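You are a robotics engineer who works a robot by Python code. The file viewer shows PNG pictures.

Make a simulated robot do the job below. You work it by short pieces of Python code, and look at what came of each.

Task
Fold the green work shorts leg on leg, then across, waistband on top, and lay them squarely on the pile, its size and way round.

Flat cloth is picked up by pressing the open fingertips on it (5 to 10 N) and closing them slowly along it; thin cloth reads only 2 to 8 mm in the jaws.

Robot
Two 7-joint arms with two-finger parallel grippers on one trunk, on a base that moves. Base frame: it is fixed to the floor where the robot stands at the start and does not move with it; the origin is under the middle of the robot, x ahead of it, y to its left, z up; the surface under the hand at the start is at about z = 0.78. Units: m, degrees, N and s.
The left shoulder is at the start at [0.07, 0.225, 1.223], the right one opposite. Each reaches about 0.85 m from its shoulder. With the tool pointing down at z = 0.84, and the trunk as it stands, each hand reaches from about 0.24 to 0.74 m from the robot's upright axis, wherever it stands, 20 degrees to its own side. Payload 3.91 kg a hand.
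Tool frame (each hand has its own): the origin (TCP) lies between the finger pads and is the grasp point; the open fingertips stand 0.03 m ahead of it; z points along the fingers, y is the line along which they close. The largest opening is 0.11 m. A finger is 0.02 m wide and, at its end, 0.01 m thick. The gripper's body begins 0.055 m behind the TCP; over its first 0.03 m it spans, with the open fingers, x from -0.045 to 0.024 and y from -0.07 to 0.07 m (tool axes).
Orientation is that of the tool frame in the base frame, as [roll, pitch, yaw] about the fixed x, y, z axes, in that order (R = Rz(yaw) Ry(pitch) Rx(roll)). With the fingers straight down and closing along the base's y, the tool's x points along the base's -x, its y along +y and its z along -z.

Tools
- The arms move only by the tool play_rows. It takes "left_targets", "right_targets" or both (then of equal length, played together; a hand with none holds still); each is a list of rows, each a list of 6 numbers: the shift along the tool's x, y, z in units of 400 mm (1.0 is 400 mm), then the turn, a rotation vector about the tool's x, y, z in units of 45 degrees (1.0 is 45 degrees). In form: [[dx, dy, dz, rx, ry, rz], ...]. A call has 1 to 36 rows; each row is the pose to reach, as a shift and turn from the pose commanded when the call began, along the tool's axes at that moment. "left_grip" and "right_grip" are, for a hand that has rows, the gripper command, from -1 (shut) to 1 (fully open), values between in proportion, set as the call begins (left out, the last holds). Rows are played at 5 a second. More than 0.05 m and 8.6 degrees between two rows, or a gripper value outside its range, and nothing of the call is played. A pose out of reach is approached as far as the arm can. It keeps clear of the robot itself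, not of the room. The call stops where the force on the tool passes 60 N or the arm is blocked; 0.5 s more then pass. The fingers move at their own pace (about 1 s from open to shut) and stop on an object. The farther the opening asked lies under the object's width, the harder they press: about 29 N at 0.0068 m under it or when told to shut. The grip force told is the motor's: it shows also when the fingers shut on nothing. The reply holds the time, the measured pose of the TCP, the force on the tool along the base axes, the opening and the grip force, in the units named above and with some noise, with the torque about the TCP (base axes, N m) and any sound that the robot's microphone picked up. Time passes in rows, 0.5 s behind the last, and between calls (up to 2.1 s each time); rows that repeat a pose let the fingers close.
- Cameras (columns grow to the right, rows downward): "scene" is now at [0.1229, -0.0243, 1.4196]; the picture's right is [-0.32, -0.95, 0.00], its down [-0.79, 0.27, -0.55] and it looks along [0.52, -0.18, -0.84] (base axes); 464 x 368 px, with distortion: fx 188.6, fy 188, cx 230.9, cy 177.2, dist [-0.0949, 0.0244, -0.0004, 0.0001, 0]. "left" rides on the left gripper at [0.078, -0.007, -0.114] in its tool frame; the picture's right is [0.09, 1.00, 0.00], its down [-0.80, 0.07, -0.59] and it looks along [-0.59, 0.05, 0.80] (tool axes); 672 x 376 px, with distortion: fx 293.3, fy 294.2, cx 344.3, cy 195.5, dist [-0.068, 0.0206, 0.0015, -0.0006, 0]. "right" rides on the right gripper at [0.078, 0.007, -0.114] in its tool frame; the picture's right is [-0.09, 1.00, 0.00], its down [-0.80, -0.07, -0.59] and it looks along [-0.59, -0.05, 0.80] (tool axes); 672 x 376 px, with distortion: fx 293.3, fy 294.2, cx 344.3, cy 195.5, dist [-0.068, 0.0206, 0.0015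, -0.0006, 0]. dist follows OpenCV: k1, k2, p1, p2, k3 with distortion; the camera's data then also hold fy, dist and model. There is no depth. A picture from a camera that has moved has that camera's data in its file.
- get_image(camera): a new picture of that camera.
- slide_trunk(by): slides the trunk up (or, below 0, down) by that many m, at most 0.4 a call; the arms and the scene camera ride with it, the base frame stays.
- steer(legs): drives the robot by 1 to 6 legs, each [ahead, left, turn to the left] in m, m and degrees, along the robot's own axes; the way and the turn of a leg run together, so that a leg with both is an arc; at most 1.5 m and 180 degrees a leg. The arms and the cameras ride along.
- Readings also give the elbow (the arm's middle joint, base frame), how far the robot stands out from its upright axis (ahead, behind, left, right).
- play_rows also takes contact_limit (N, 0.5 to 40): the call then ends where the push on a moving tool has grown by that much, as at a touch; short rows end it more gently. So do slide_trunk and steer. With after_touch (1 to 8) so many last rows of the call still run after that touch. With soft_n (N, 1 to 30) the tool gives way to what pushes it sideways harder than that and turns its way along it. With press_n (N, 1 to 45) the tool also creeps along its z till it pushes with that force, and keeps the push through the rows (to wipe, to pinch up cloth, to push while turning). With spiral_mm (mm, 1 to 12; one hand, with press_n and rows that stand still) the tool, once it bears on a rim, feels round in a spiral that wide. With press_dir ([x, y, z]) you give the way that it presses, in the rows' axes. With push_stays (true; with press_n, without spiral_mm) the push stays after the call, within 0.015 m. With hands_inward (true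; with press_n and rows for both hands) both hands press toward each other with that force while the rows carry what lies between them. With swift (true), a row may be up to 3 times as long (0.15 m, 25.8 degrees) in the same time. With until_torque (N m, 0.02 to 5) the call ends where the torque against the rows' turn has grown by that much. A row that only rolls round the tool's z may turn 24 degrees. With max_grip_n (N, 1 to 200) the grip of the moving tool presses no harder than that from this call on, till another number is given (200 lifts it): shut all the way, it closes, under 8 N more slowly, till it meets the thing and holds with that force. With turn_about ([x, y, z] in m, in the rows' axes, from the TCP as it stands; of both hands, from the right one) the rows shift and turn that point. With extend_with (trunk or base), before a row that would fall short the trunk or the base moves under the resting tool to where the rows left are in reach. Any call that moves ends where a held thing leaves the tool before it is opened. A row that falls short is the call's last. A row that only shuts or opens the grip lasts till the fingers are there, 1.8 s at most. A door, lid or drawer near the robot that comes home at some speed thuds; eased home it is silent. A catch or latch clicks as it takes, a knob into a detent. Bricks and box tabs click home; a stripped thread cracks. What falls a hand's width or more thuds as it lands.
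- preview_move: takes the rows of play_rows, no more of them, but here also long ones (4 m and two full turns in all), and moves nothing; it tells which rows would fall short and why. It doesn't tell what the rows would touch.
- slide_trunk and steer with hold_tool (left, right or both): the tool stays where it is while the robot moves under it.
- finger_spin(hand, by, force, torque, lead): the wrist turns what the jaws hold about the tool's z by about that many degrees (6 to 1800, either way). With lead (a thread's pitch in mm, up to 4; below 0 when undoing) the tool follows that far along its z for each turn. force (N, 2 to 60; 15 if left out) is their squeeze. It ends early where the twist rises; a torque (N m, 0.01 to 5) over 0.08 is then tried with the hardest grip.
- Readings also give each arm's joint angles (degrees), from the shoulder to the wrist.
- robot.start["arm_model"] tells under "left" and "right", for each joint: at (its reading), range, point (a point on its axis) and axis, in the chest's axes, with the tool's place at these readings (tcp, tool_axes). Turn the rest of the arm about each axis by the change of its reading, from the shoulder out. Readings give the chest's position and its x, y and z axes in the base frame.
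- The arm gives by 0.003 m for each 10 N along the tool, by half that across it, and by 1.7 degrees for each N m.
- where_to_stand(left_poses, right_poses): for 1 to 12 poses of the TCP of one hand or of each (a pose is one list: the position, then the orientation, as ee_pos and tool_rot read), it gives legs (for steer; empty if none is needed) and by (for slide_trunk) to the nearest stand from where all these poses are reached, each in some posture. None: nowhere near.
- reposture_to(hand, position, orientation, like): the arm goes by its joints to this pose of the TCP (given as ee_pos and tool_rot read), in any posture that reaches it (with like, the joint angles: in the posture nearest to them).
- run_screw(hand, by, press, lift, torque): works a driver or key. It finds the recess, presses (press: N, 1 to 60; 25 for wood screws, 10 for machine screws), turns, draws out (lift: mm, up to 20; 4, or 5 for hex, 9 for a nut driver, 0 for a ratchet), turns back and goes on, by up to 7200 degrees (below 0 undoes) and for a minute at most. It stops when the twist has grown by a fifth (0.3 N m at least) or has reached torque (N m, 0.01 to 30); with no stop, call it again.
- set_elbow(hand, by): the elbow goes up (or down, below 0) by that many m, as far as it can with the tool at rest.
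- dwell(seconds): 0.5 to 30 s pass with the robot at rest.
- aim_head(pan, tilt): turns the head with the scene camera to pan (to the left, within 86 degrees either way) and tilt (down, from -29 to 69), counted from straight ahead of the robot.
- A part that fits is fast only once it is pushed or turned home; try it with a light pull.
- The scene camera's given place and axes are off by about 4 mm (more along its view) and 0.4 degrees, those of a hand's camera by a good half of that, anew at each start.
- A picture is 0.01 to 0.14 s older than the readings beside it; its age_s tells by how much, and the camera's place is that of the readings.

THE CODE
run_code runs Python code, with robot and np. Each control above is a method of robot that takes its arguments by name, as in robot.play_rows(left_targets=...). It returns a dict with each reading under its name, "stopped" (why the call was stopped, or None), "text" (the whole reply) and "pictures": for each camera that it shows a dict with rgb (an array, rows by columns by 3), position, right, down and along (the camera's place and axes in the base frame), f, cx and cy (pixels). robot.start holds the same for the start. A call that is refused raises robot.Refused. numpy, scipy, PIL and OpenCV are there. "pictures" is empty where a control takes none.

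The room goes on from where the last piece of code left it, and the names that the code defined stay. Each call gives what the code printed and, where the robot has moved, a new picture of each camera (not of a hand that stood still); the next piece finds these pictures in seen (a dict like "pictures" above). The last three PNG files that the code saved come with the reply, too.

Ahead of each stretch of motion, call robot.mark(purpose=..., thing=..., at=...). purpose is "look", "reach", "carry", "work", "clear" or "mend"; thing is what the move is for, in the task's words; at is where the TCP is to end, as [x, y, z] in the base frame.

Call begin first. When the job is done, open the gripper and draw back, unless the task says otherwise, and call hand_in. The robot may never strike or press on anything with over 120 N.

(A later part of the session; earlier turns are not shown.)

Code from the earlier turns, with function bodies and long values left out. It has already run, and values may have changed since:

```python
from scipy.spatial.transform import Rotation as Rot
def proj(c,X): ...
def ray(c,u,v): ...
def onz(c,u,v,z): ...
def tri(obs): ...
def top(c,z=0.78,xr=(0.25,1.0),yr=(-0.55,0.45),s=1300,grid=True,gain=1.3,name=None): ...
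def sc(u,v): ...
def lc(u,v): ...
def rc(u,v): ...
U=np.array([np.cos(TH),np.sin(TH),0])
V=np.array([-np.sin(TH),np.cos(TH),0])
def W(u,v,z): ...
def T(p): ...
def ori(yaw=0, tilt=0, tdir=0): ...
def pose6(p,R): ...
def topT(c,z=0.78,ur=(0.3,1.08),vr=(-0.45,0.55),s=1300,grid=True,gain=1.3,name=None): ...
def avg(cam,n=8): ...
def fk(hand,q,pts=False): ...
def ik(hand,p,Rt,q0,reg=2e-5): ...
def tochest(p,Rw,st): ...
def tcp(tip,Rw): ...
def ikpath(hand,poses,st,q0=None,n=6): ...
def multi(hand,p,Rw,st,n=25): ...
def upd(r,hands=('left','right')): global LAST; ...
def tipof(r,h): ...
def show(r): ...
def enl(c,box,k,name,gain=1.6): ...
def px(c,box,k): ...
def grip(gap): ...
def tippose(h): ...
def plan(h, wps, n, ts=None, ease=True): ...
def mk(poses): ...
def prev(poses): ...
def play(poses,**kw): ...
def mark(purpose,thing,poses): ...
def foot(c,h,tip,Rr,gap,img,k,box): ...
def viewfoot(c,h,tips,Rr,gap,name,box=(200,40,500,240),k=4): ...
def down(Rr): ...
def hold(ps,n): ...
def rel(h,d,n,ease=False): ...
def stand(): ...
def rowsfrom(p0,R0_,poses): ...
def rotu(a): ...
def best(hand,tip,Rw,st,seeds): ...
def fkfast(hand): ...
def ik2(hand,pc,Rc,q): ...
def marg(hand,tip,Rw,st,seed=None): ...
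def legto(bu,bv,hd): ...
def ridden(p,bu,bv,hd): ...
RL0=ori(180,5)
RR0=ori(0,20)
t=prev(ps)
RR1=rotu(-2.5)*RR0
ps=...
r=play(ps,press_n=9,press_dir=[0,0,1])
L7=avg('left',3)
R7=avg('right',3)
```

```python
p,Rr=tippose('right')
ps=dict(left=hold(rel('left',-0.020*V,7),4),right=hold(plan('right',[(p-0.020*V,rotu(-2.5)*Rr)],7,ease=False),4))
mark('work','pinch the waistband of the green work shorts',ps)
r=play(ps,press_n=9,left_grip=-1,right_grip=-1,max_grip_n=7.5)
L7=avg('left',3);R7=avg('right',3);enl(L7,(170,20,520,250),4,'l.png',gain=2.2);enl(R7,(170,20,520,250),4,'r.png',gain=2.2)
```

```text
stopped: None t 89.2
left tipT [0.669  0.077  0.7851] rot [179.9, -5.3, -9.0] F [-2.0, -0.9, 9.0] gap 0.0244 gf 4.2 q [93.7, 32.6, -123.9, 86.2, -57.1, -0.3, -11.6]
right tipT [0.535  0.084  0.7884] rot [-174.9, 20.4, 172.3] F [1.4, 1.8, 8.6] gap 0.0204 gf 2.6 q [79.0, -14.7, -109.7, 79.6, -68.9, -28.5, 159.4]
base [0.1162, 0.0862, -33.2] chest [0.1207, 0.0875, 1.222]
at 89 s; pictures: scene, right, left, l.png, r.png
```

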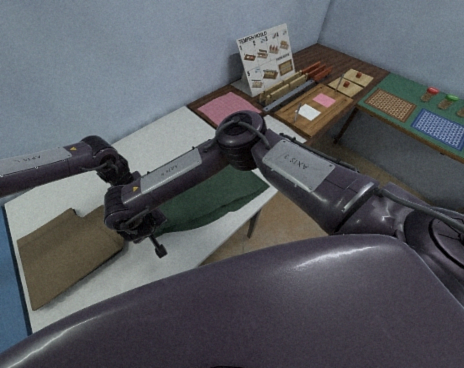

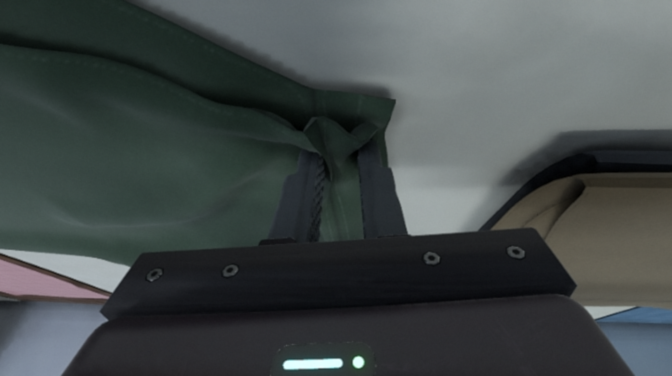

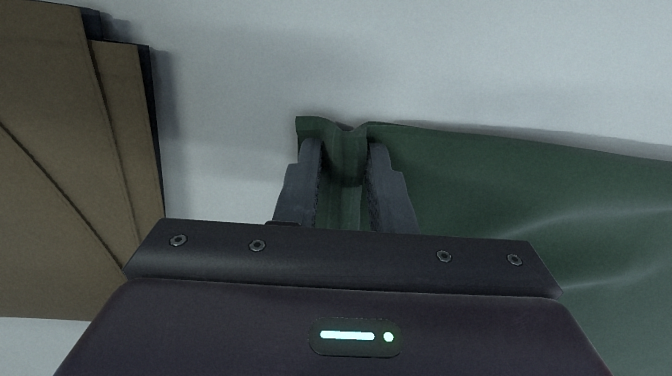

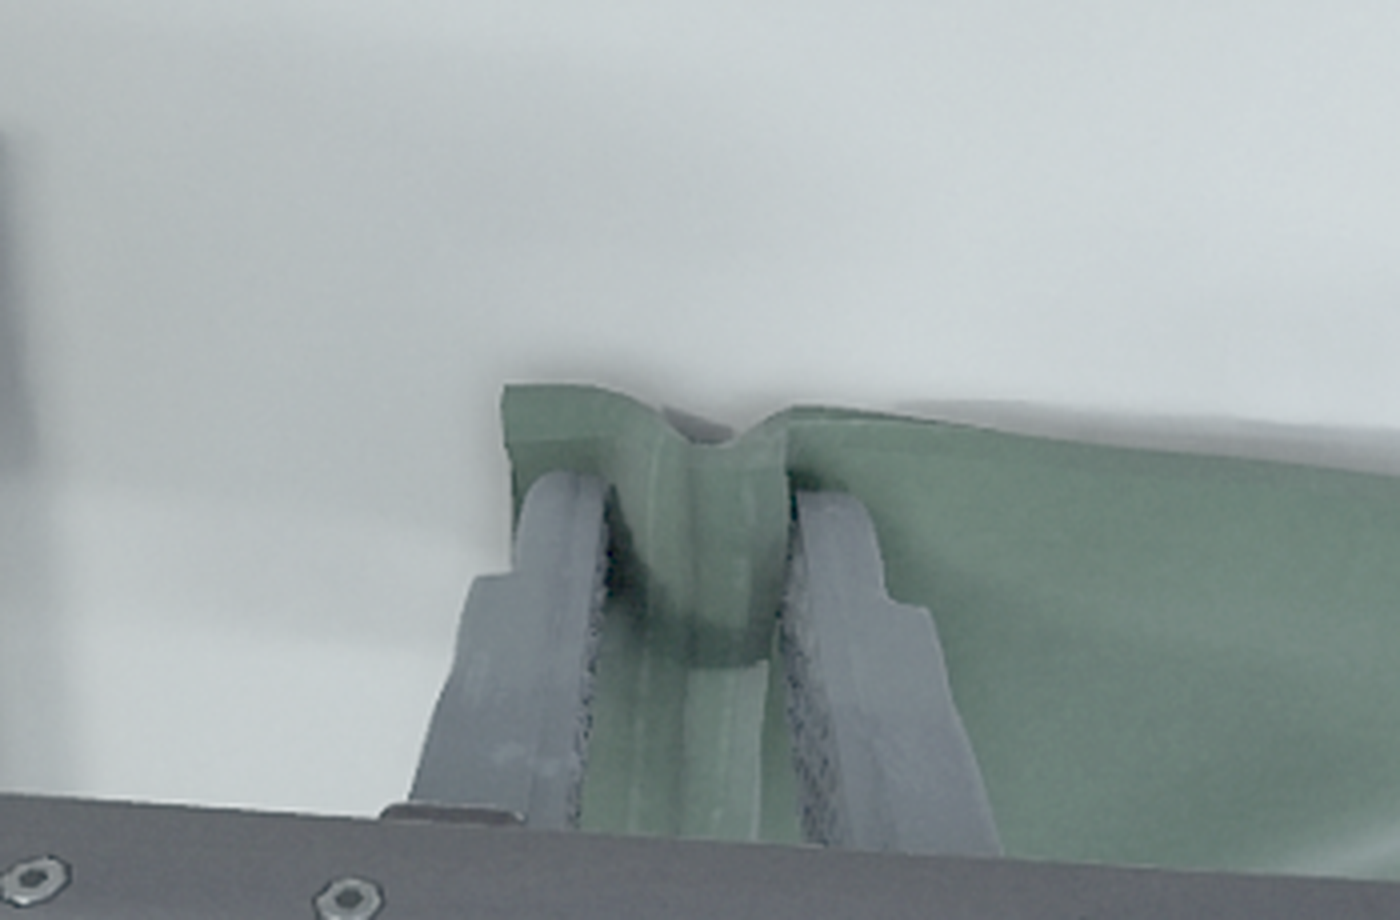

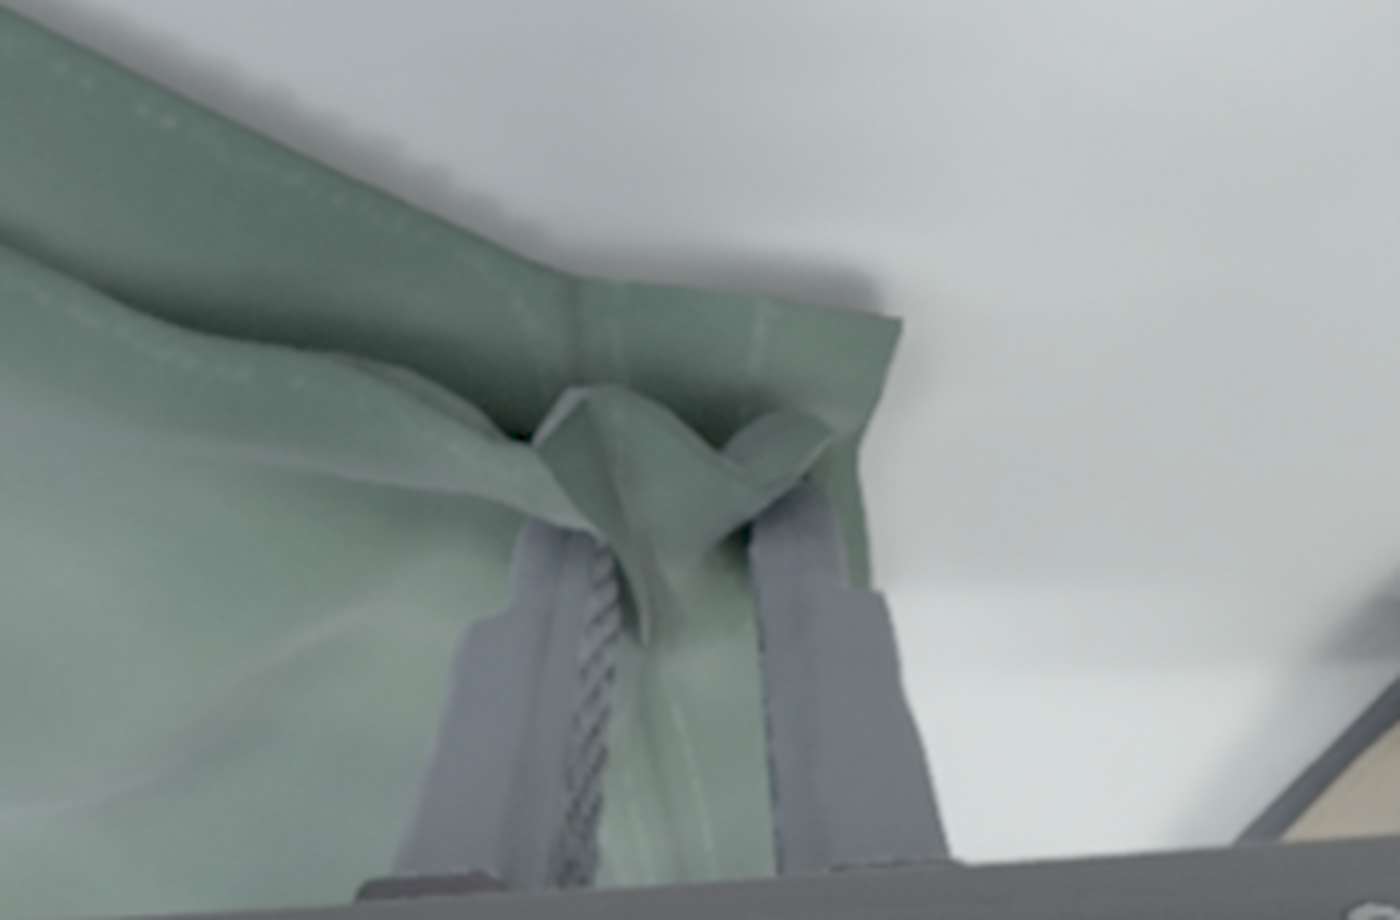

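```python
p,Rr=tippose('right')
ps=dict(left=hold(rel('left',-0.003*V,2),2),right=hold(rel('right',-0.003*V,2),2))
r=play(ps,press_n=9,left_grip=-1,right_grip=-1,max_grip_n=200)
L7=avg('left',3);R7=avg('right',3);enl(L7,(170,20,520,250),4,'l.png',gain=2.2);enl(R7,(170,20,520,250),4,'r.png',gain=2.2)
```

```text
stopped: None t 91.0
left tipT [0.6682 0.0752 0.7859] rot [-180.0, -5.2, -9.2] F [-3.7, 1.7, 9.1] gap 0.01 gf 26.9 q [93.6, 32.3, -123.7, 86.0, -57.4, 0.0, -11.7]
right tipT [0.5358 0.0809 0.7887] rot [-175.1, 20.3, 172.2] F [1.3, 2.5, 11.0] gap 0.0052 gf 28.8 q [79.1, -14.0, -109.5, 79.9, -68.7, -28.4, 159.0]
base [0.1162, 0.0862, -33.2] chest [0.1203, 0.0877, 1.222]
at 91 s; pictures: scene, right, left, l.png, r.png
```

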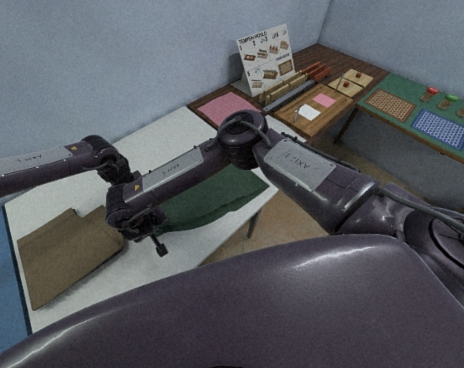

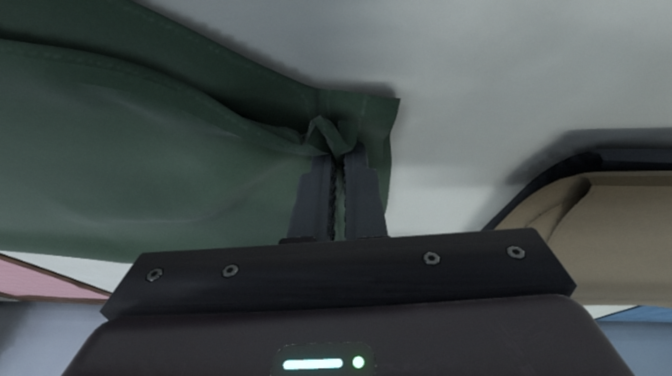

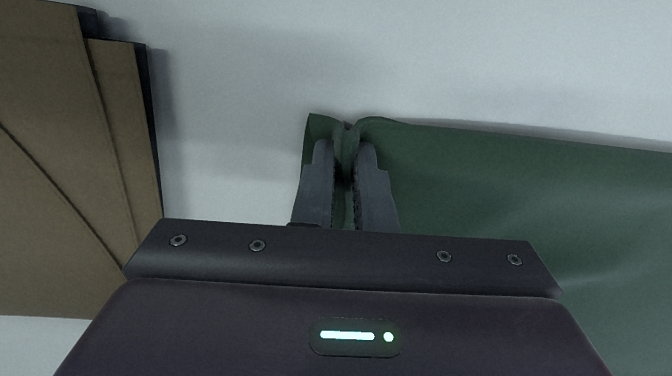

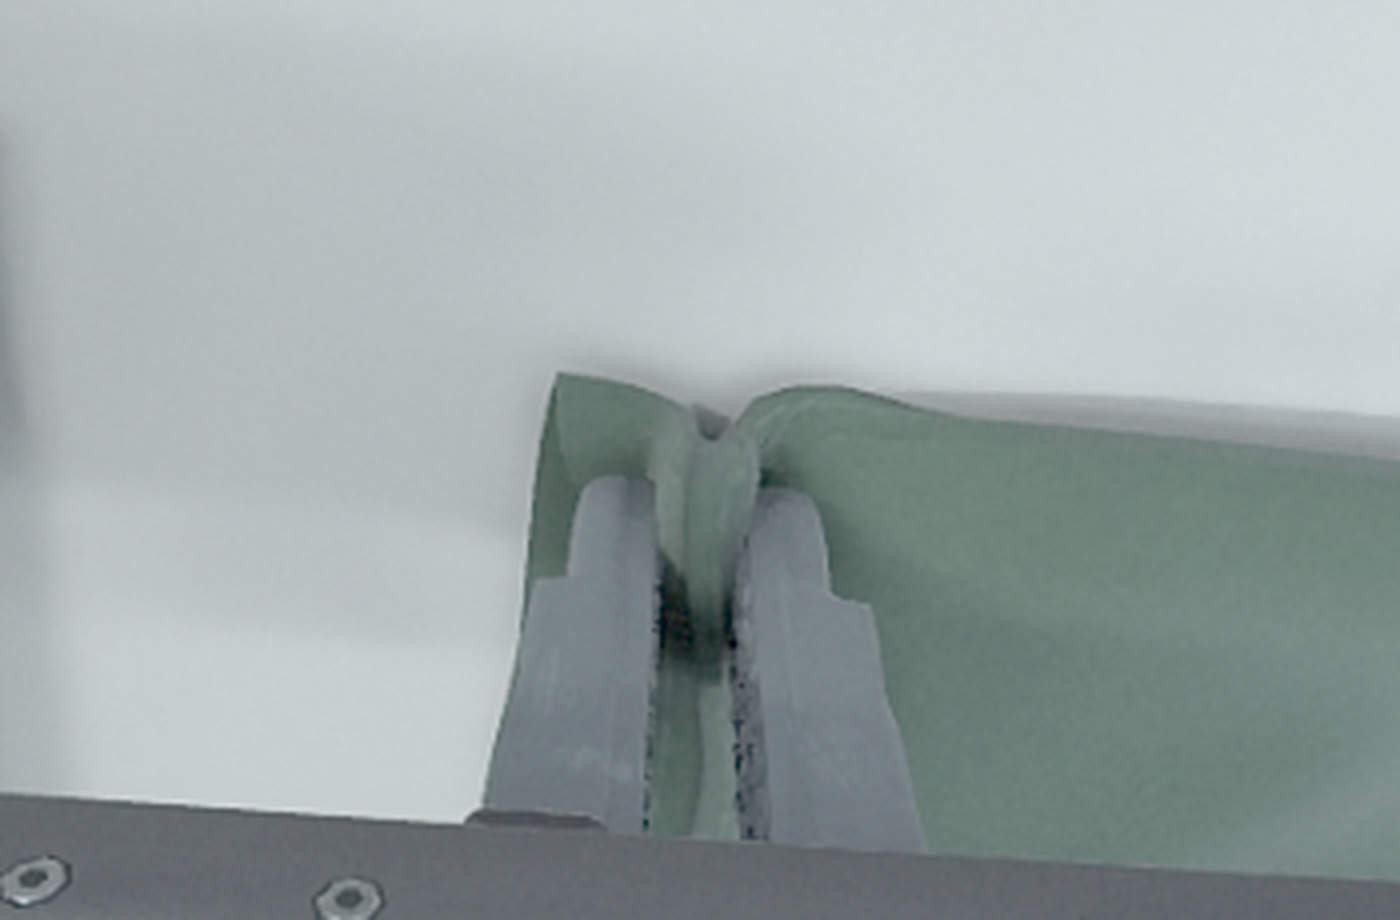

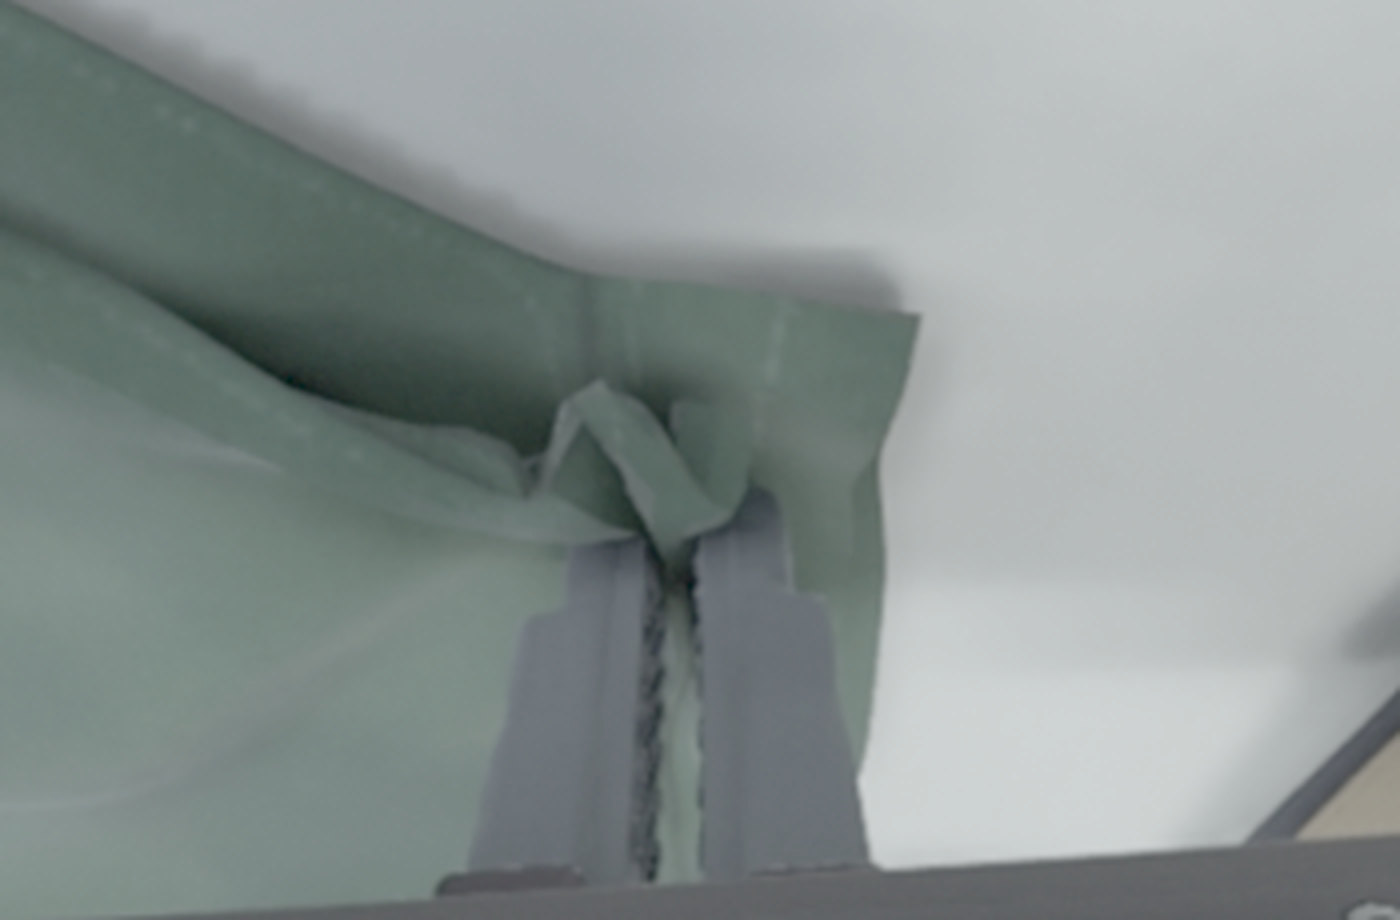

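```python
p,Rr=tippose('right')
ps=dict(right=hold(plan('right',[(p+0.022*V,rotu(4)*Rr)],3,ease=False),1))
mark('mend','regrip the waistband corner of the green work shorts',ps)
r=play(ps,right_grip=grip(0.055))
RR2=ori(90,6)
ps=dict(right=plan('right',[(W(0.525,0.10,0.82),ori(8,18)),(W(0.505,0.105,0.83),ori(55,11)),(W(0.505,0.11,0.822),RR2)],15,ts=[0.2,0.65,1]))
t=prev(ps)
if 'short' not in t:
    mark('mend','regrip the waistband corner of the green work shorts',ps)
    r=play(ps,right_grip=grip(0.07))
    R7=avg('right',3);L7=avg('left',2);enl(R7,(120,0,570,260),3,'r.png',gain=2.2)
```

```text
stopped: None t 92.0
left tipT [0.6685 0.0748 0.7858] rot [180.0, -5.1, -9.2] F [-3.2, 1.7, 9.4] gap 0.01 gf 26.3 q [93.5, 32.2, -123.7, 85.8, -57.3, 0.0, -11.7]
right tipT [0.5347 0.1005 0.7874] rot [-178.6, 20.1, 171.4] F [0.9, 1.2, 7.2] gap 0.0548 gf 0.0 q [74.1, -12.8, -104.9, 78.8, -68.4, -32.2, 154.6]
base [0.1162, 0.0862, -33.2] chest [0.1205, 0.087, 1.2233]
right max step 0.01 9.0
every row is in reach
Traceback (most recent call last):
  File "code54", line 11, in <module>
    r=play(ps,right_grip=grip(0.07))
  File "code12", line 25, in play
    r=robot.play_rows(**mk(poses),**kw);upd(r);show(r);return r
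Refused: row 7 steps farther than a row can; nothing moved
at 92 s; pictures: scene, right
```

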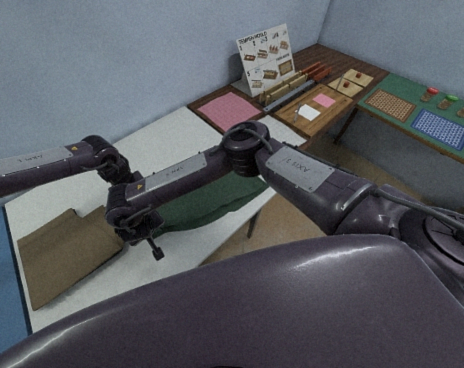

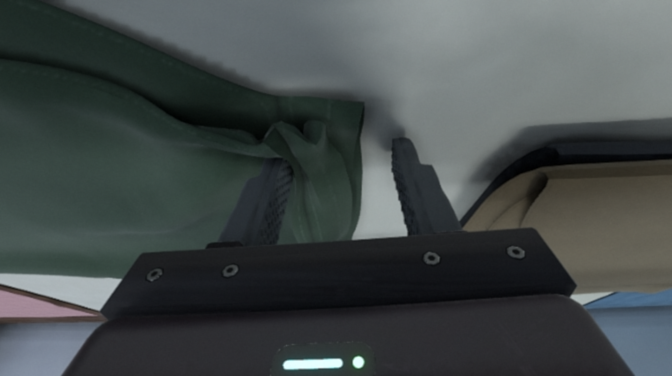

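```python
ps=dict(right=plan('right',[(W(0.525,0.103,0.825),ori(8,18)),(W(0.505,0.105,0.835),ori(55,11)),(W(0.505,0.105,0.828),RR2)],17,ts=[0.2,0.65,1]))
t=prev(ps)
if 'short' not in t:
    mark('mend','regrip the waistband corner of the green work shorts',ps)
    r=play(ps,right_grip=grip(0.07))
    R7=avg('right',3);L7=avg('left',2);enl(R7,(120,0,570,260),3,'r.png',gain=2.2)
    topT(R7,z=0.79,ur=(0.42,0.72),vr=(-0.05,0.2),s=3500,name='s.png',gain=2.2)
```

```text
right max step 0.011 8.0
every row is in reach
stopped: None t 95.9
left tipT [0.6692 0.0746 0.7858] rot [180.0, -5.2, -9.2] F [-2.5, 0.8, 8.6] gap 0.01 gf 26.8 q [93.9, 32.4, -123.6, 86.2, -57.6, -0.1, -11.6]
right tipT [0.5047 0.1044 0.8254] rot [-174.1, 0.6, -99.2] F [0.8, 0.9, 1.4] gap 0.07 gf 0.1 q [89.9, -16.6, -109.5, 80.5, -68.5, -2.6, 73.6]
base [0.1162, 0.0862, -33.2] chest [0.1212, 0.0869, 1.2202]
at 96 s; pictures: scene, right, r.png, s.png
```

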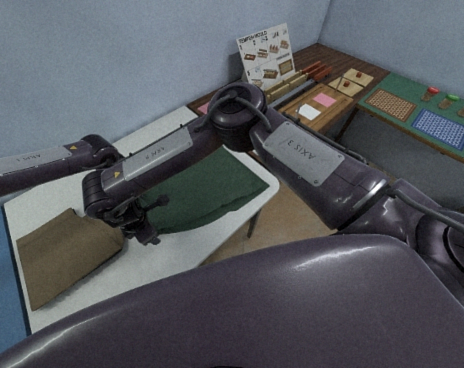

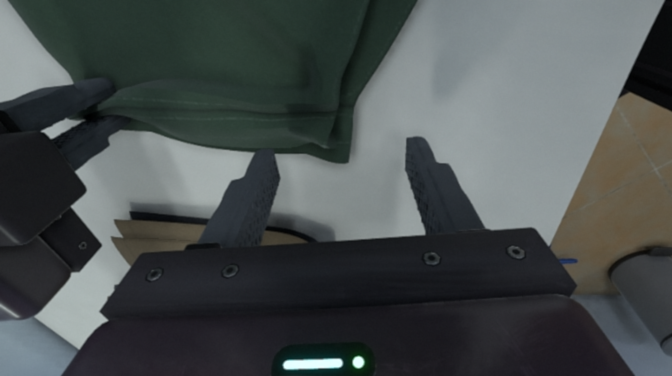

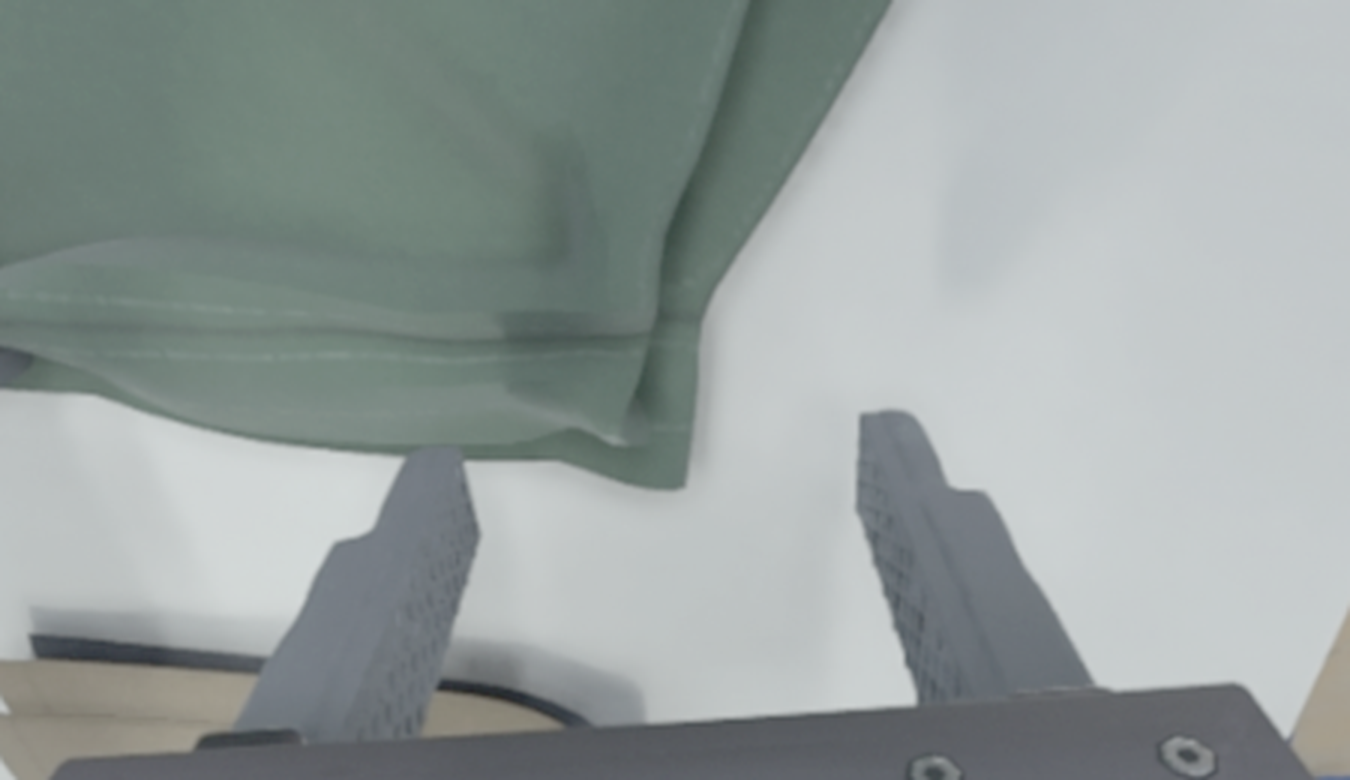

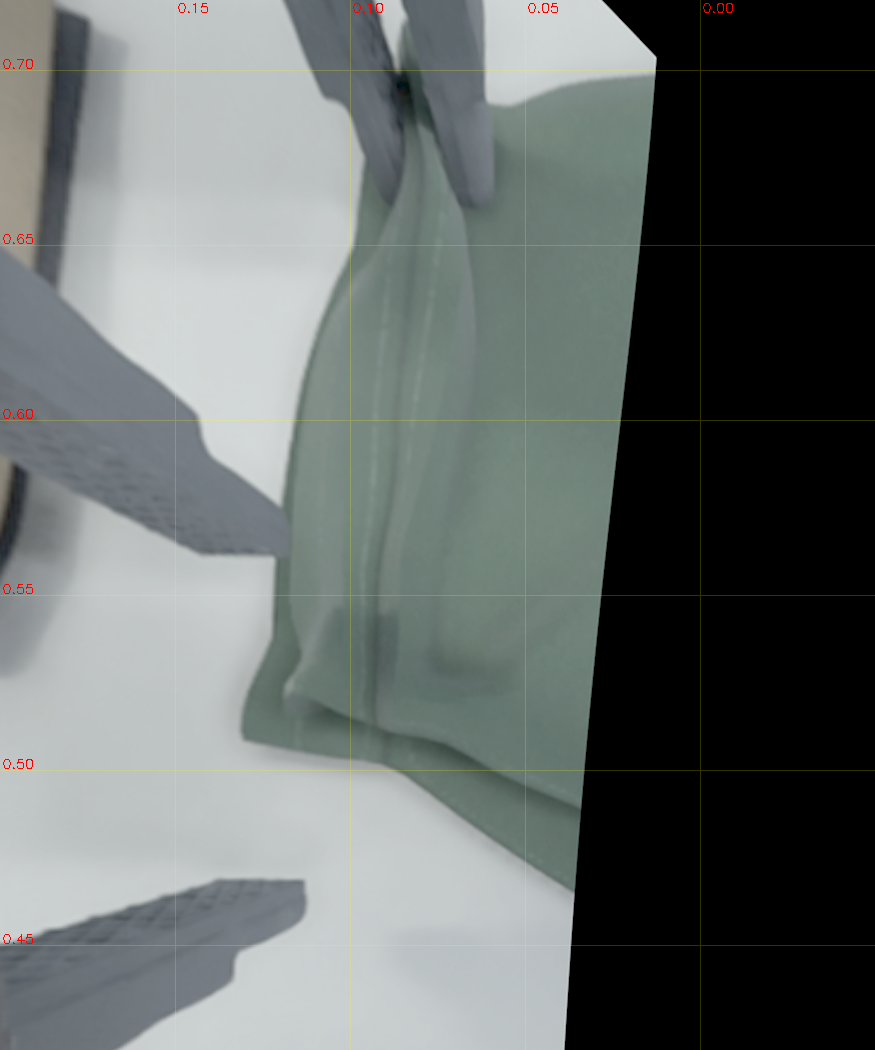

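```python
RR2=ori(90,4)
ps=dict(right=hold(plan('right',[(W(0.519,0.099,0.81),RR2),(W(0.521,0.098,0.792),RR2)],5),6))
t=prev(ps)
if 'short' not in t:
    r=play(ps,right_grip=grip(0.058),press_n=8);print(T(r['right_ft_torque']))
    R7=avg('right',3);enl(R7,(170,20,520,250),4,'r.png',gain=2.2)
```

```text
right max step 0.01 0.8
every row is in reach
stopped: None t 98.2
left tipT [0.6691 0.0746 0.7859] rot [179.9, -5.3, -9.2] F [-1.9, 0.3, 7.8] gap 0.01 gf 26.6 q [93.8, 32.4, -123.6, 86.1, -57.5, -0.1, -11.7]
right tipT [0.5223 0.0989 0.7834] rot [-175.7, -0.3, -99.1] F [-1.5, 0.7, 8.3] gap 0.0576 gf 0.1 q [85.1, -20.1, -114.4, 69.7, -65.7, -1.0, 67.3]
base [0.1162, 0.0862, -33.2] chest [0.1205, 0.0872, 1.2202]
[-0.22913158 -0.27928251  0.11      ]
at 98 s; pictures: scene, right, r.png
```

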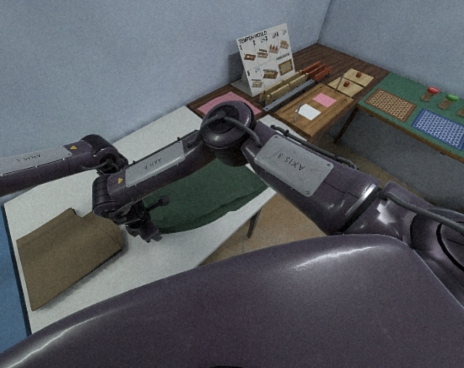

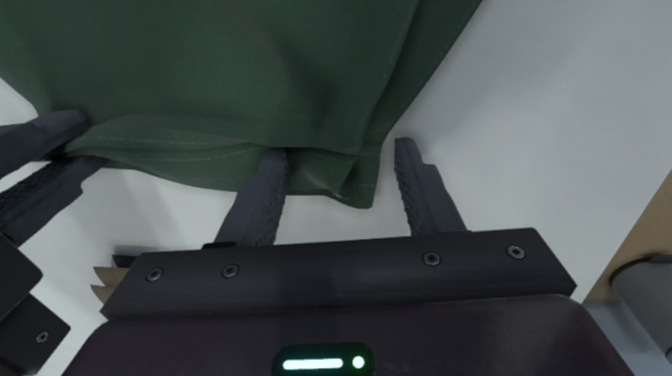

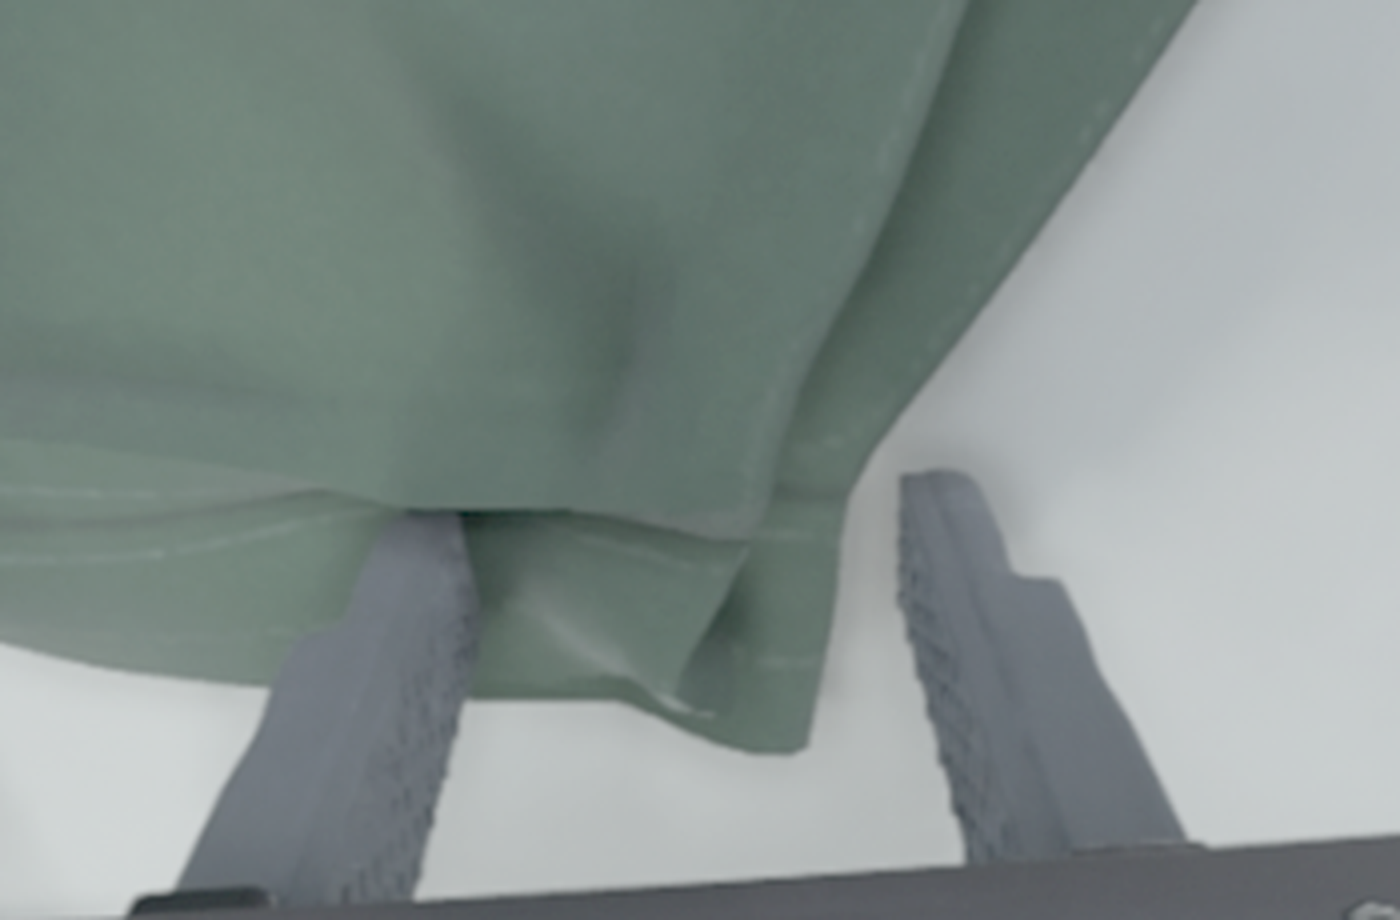

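```python
p,Rr=tippose('right')
Rv=lambda a: Rot.from_rotvec(-V*np.radians(a))  # +a leans the fingers toward +u
ps=dict(right=hold(plan('right',[(p+0.019*U,Rv(5)*Rr)],9,ease=False),3))
t=prev(ps)
mark('work','pinch the waistband corner of the green work shorts',ps)
r=play(ps,press_n=7,right_grip=-1,max_grip_n=7.5)
R7=avg('right',3);enl(R7,(170,20,520,250),4,'r.png',gain=2.2)
```

```text
right max step 0.002 0.6
every row is in reach
stopped: None t 101.3
left tipT [0.6692 0.0746 0.7858] rot [179.9, -5.3, -9.2] F [-3.0, 1.1, 9.6] gap 0.01 gf 26.8 q [93.9, 32.4, -123.6, 86.2, -57.6, -0.1, -11.6]
right tipT [0.5415 0.0986 0.784 ] rot [-170.7, -0.4, -98.8] F [0.8, 0.2, 5.5] gap 0.022 gf 1.7 q [85.4, -19.8, -115.0, 70.4, -63.1, -5.3, 67.3]
base [0.1162, 0.0862, -33.2] chest [0.1209, 0.0872, 1.2202]
at 102 s; pictures: scene, right, r.png
```

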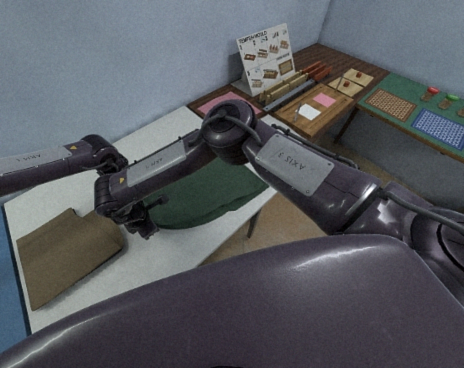

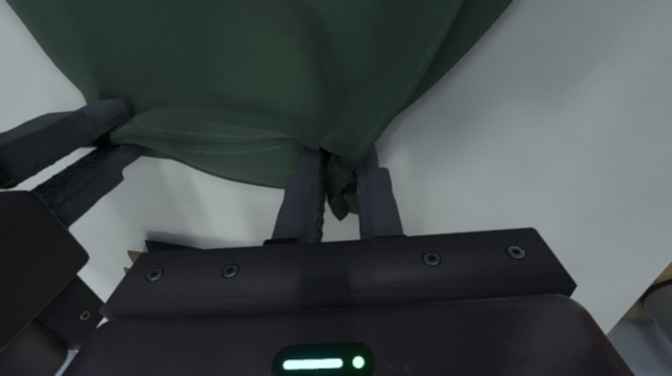

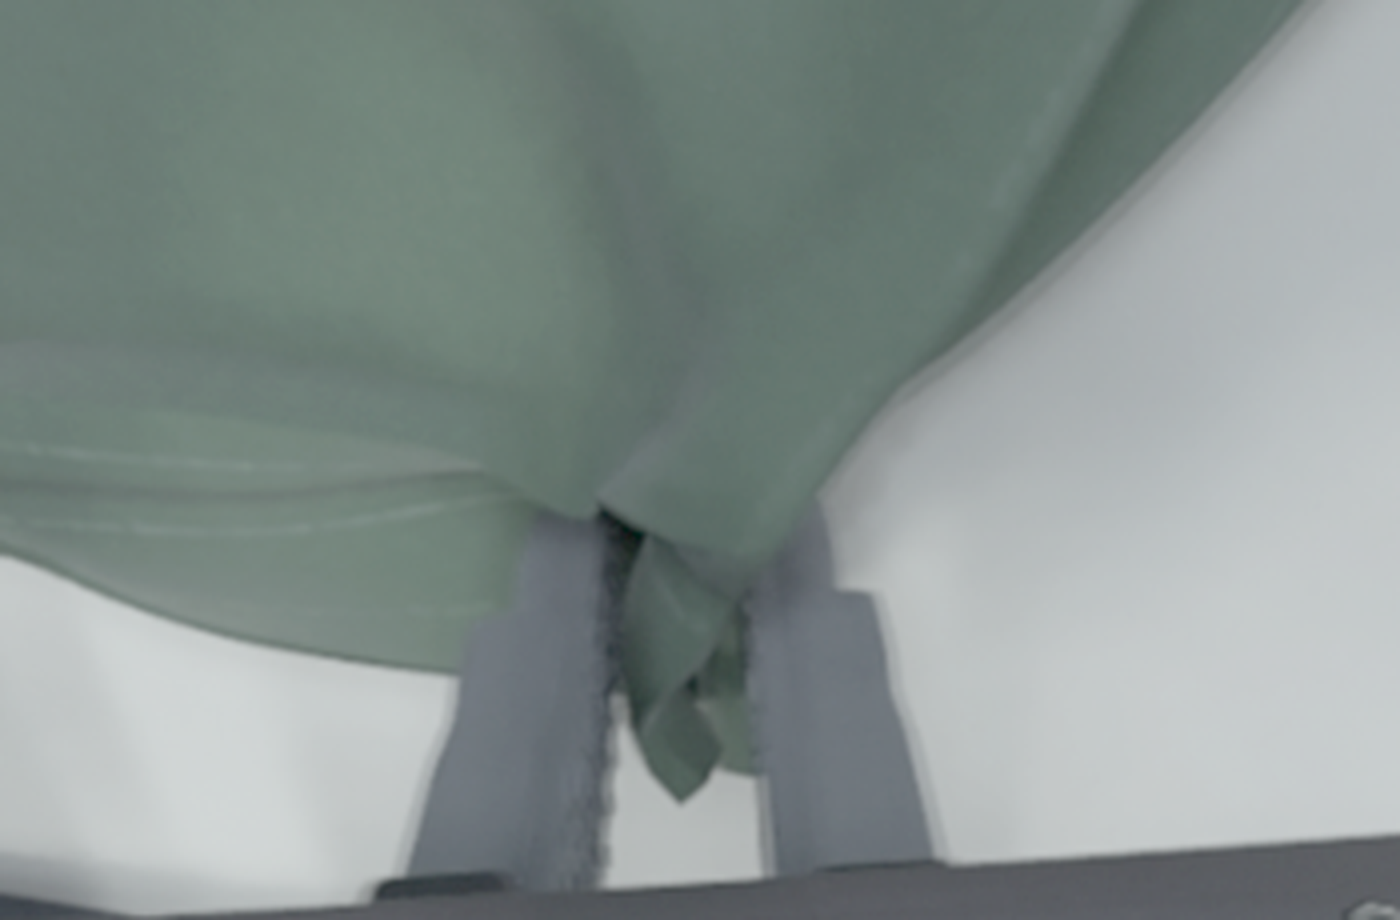

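```python
ps=dict(right=hold(rel('right',0.002*U,1),2))
r=play(ps,right_grip=-1,max_grip_n=200)
R7=avg('right',3);enl(R7,(170,20,520,250),4,'r.png',gain=2.2)
```

```text
stopped: None t 103.1
left tipT [0.6691 0.0747 0.7859] rot [179.9, -5.3, -9.2] F [-2.4, 0.7, 8.5] gap 0.01 gf 26.6 q [93.8, 32.4, -123.6, 86.1, -57.5, 0.0, -11.7]
right tipT [0.5442 0.0995 0.7868] rot [-170.4, -0.1, -99.0] F [1.2, 0.5, 13.6] gap 0.0072 gf 21.2 q [85.5, -19.8, -114.7, 70.2, -63.1, -5.3, 67.3]
base [0.1162, 0.0862, -33.2] chest [0.1204, 0.0873, 1.2202]
at 105 s; pictures: scene, right, r.png
```

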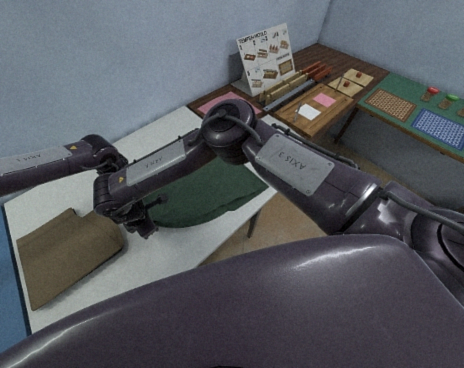

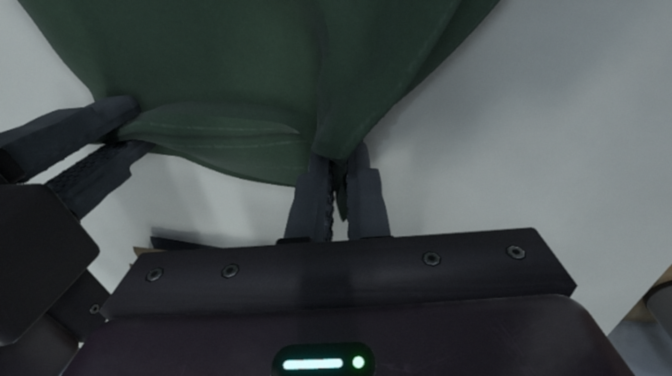

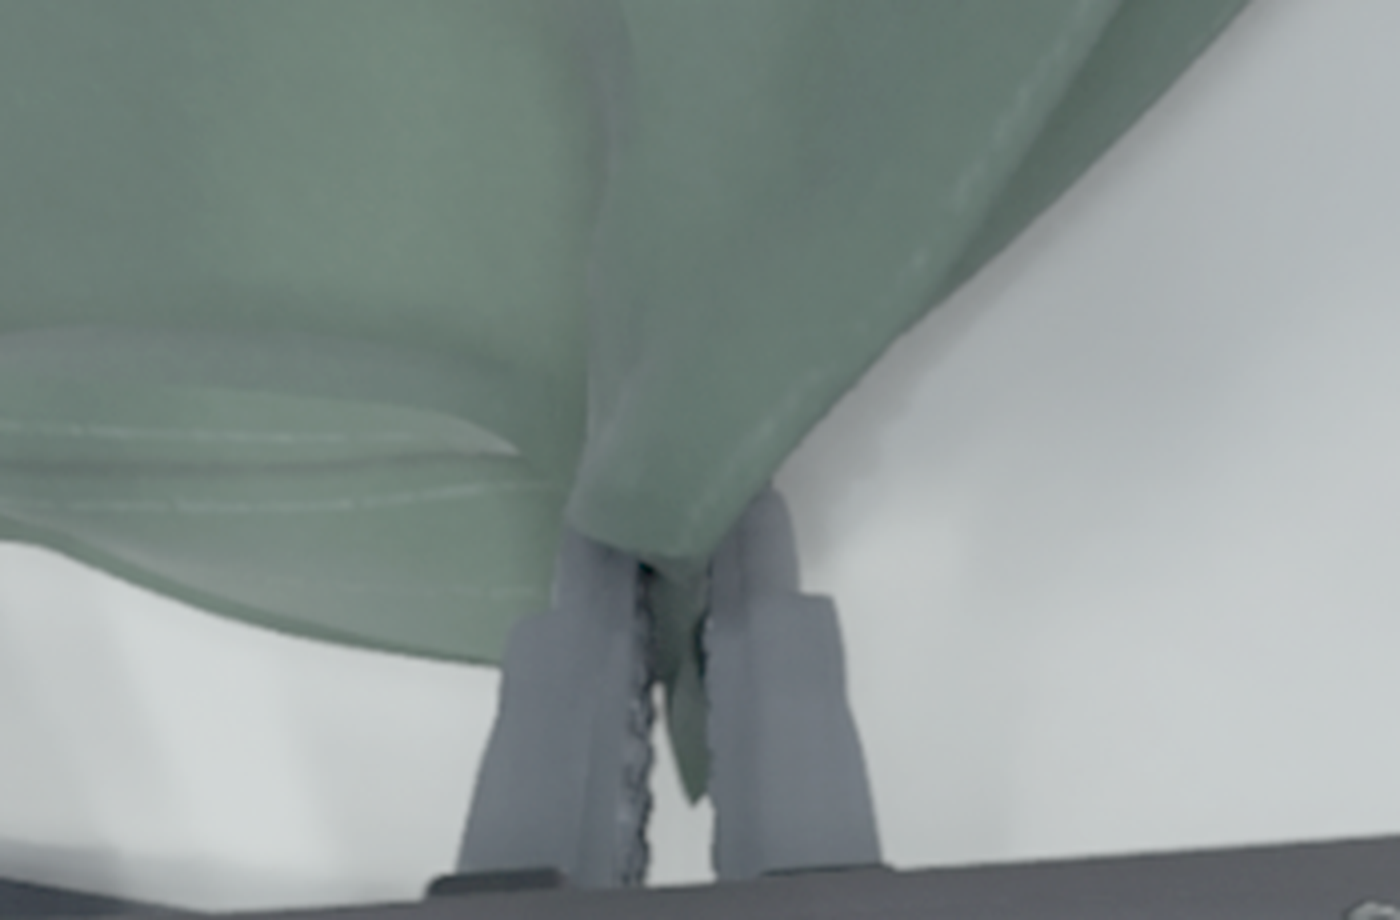

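```python
st=stand()
ps=dict(left=plan('left',[(W(0.669,0.062,0.83),ori(180,3)),(W(0.669,0.005,0.905),ori(180,3))],14,ts=[0.35,1]),
        right=plan('right',[(W(0.543,0.085,0.835),ori(70,20)),(W(0.541,0.015,0.922),ori(20,36))],14,ts=[0.35,1]))
prev(ps)
for sh in (0.27,0.30):
  s2_=(st[0],st[1]-sh,st[2],0);print(sh)
  for a in (10,20): print(' left',a,marg('left',W(0.669,-0.345,0.81),rotu(a)*ori(180,5),s2_))
  print(' left sweep',marg('left',W(0.669,-0.42,0.80),ori(180,5),s2_))
  for yw in (-60,-75,-90):
    for tl in (25,40): print(' right',yw,tl,marg('right',W(0.54,-0.365,0.815),ori(yw,tl),s2_,[60,50,-90,100,-30,-10,150]))
```

```text
left max step 0.013 0.5
right max step 0.015 7.4
every row is in reach
0.27
 left 10 (np.float64(7.651942626322338), array([  85.01454752,   -8.21455518, -119.9383429 ,   35.74660711,
        -76.34805737,   12.43961425,  -19.39451773]))
 left 20 (np.float64(-120.94449578136879), array([  87.44380877,  -23.        , -147.        ,   27.59102856,
        -62.24646257,   56.60568977,   -4.02474423]))
 left sweep (np.float64(-3.0753480584935957), array([  82.04839433,  -18.29656928, -131.4492671 ,   21.92465194,
        -64.01643167,   27.246832  ,  -14.94585335]))
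 right -60 25 (np.float64(25.941272931799276), array([ 11.24874355,   4.88611566, -25.98046782, 101.82944276,
       -58.05872707, -80.27288942, 122.2335446 ]))
 right -60 40 (np.float64(32.71734028261359), array([ 21.79271465,  32.23802496, -56.86247712, 111.28265972,
       -21.3171561 , -60.57598565, 123.86255767]))
 right -75 25 (np.float64(26.686985367262263), array([  7.45339363,   3.68698537, -25.73964774, 103.83994712,
       -43.57580443, -81.80586359, 122.0037117 ]))
 right -75 40 (np.float64(32.415514274036326), array([ 12.00642641,  27.05917291, -48.18993216, 111.58448573,
       -14.34623159, -62.24577381, 122.78183654]))
 right -90 25 (np.float64(26.188640392053667), array([  5.1525485 ,   3.18864039, -26.83400104, 105.15650194,
       -30.49114954, -82.43306072, 124.62972207]))
 right -90 40 (np.float64(32.209637848434184), array([  4.1217619 ,  20.75652627, -41.75605483, 111.79036215,
        -6.01319921, -63.16985316, 121.07933786]))
0.3
 left 10 (np.float64(9.4750239884833), array([  87.84633676,    0.20688655, -119.28116849,   49.49113877,
        -74.52497601,    9.73340023,  -14.81896026]))
 left 20 (np.float64(-1.3238842689186825), array([  82.70619183,  -18.92626782, -141.77144126,   23.67611573,
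        -79.75368789,   30.07629205,  -21.64749339]))
 left sweep (np.float64(11.04844113009247), array([  82.14191823,   -5.75866887, -110.95746264,   36.04844113,
        -69.93801277,    6.74430987,  -20.46277614]))
 right -60 25 (np.float64(27.73568286549756), array([ 11.44753185,   4.73568287, -31.82273363, 102.10818028,
       -50.48500202, -81.58937665, 120.32780152]))
 right -60 40 (np.float64(33.26393611093681), array([ 22.75316983,  29.02006952, -61.30298649, 110.73606389,
       -15.40709505, -63.80608136, 120.96903044]))
 right -75 25 (np.float64(27.409578876783414), array([  8.67867977,   4.40957888, -32.36755967, 103.68415243,
       -37.56595676, -82.47132173, 122.64478927]))
 right -75 40 (np.float64(33.02924280634856), array([ 14.59389069,  25.28654463, -55.00726547, 110.97075719,
        -6.87923706, -64.68317701, 120.63912305]))
 right -90 25 (np.float64(27.24222981113739), array([  6.66457414,   4.24222981, -33.87455311, 104.85161428,
       -23.74092856, -82.93094316, 125.02096988]))
 right -90 40 (np.float64(32.97610591982236), array([  7.56326047,  20.48227144, -49.94881754, 111.02389408,
         2.32317539, -64.86336319, 119.89529636]))
at 105 s; pictures: scene
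```

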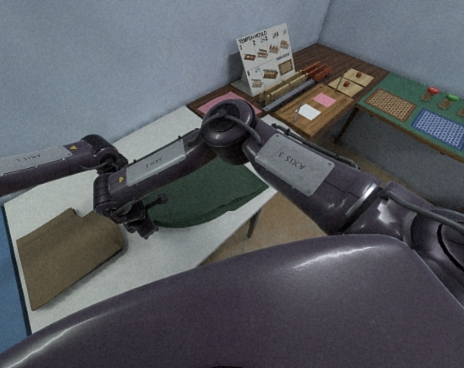

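```python
ps=dict(left=plan('left',[(W(0.669,0.065,0.825),ori(180,3)),(W(0.669,0.022,0.89),ori(180,3))],14,ts=[0.35,1]),
        right=plan('right',[(W(0.543,0.087,0.83),ori(70,20)),(W(0.541,0.035,0.905),ori(22,36))],14,ts=[0.35,1]))
t=prev(ps)
if 'short' not in t:
    mark('work','fold the green work shorts across, waistband on top',ps)
    r=play(ps)
    R7=avg('right',3);L7=avg('left',3);S7=avg('scene',4)
    enl(R7,(0,0,672,260),2,'r.png',gain=2.2);enl(L7,(0,0,672,260),2,'l.png',gain=2.2);enl(S7,(80,120,300,270),6,'s.png',gain=2.0)
```

```text
left max step 0.011 0.5
right max step 0.012 7.1
every row is in reach
stopped: None t 108.7
left tipT [0.6678 0.0217 0.8855] rot [-179.6, -2.5, -9.0] F [-5.4, 2.9, -1.5] gap 0.0092 gf 25.0 q [102.1, 26.6, -116.8, 83.8, -69.8, 10.2, -8.7]
right tipT [0.5434 0.0337 0.9008] rot [-164.9, 32.9, -162.5] F [4.1, -0.2, -1.1] gap 0.0072 gf 21.4 q [83.6, 4.4, -97.7, 106.7, -74.3, -43.6, 141.5]
base [0.1162, 0.0862, -33.2] chest [0.1225, 0.0857, 1.2226]
at 109 s; pictures: scene, right, left, r.png, l.png, s.png
```

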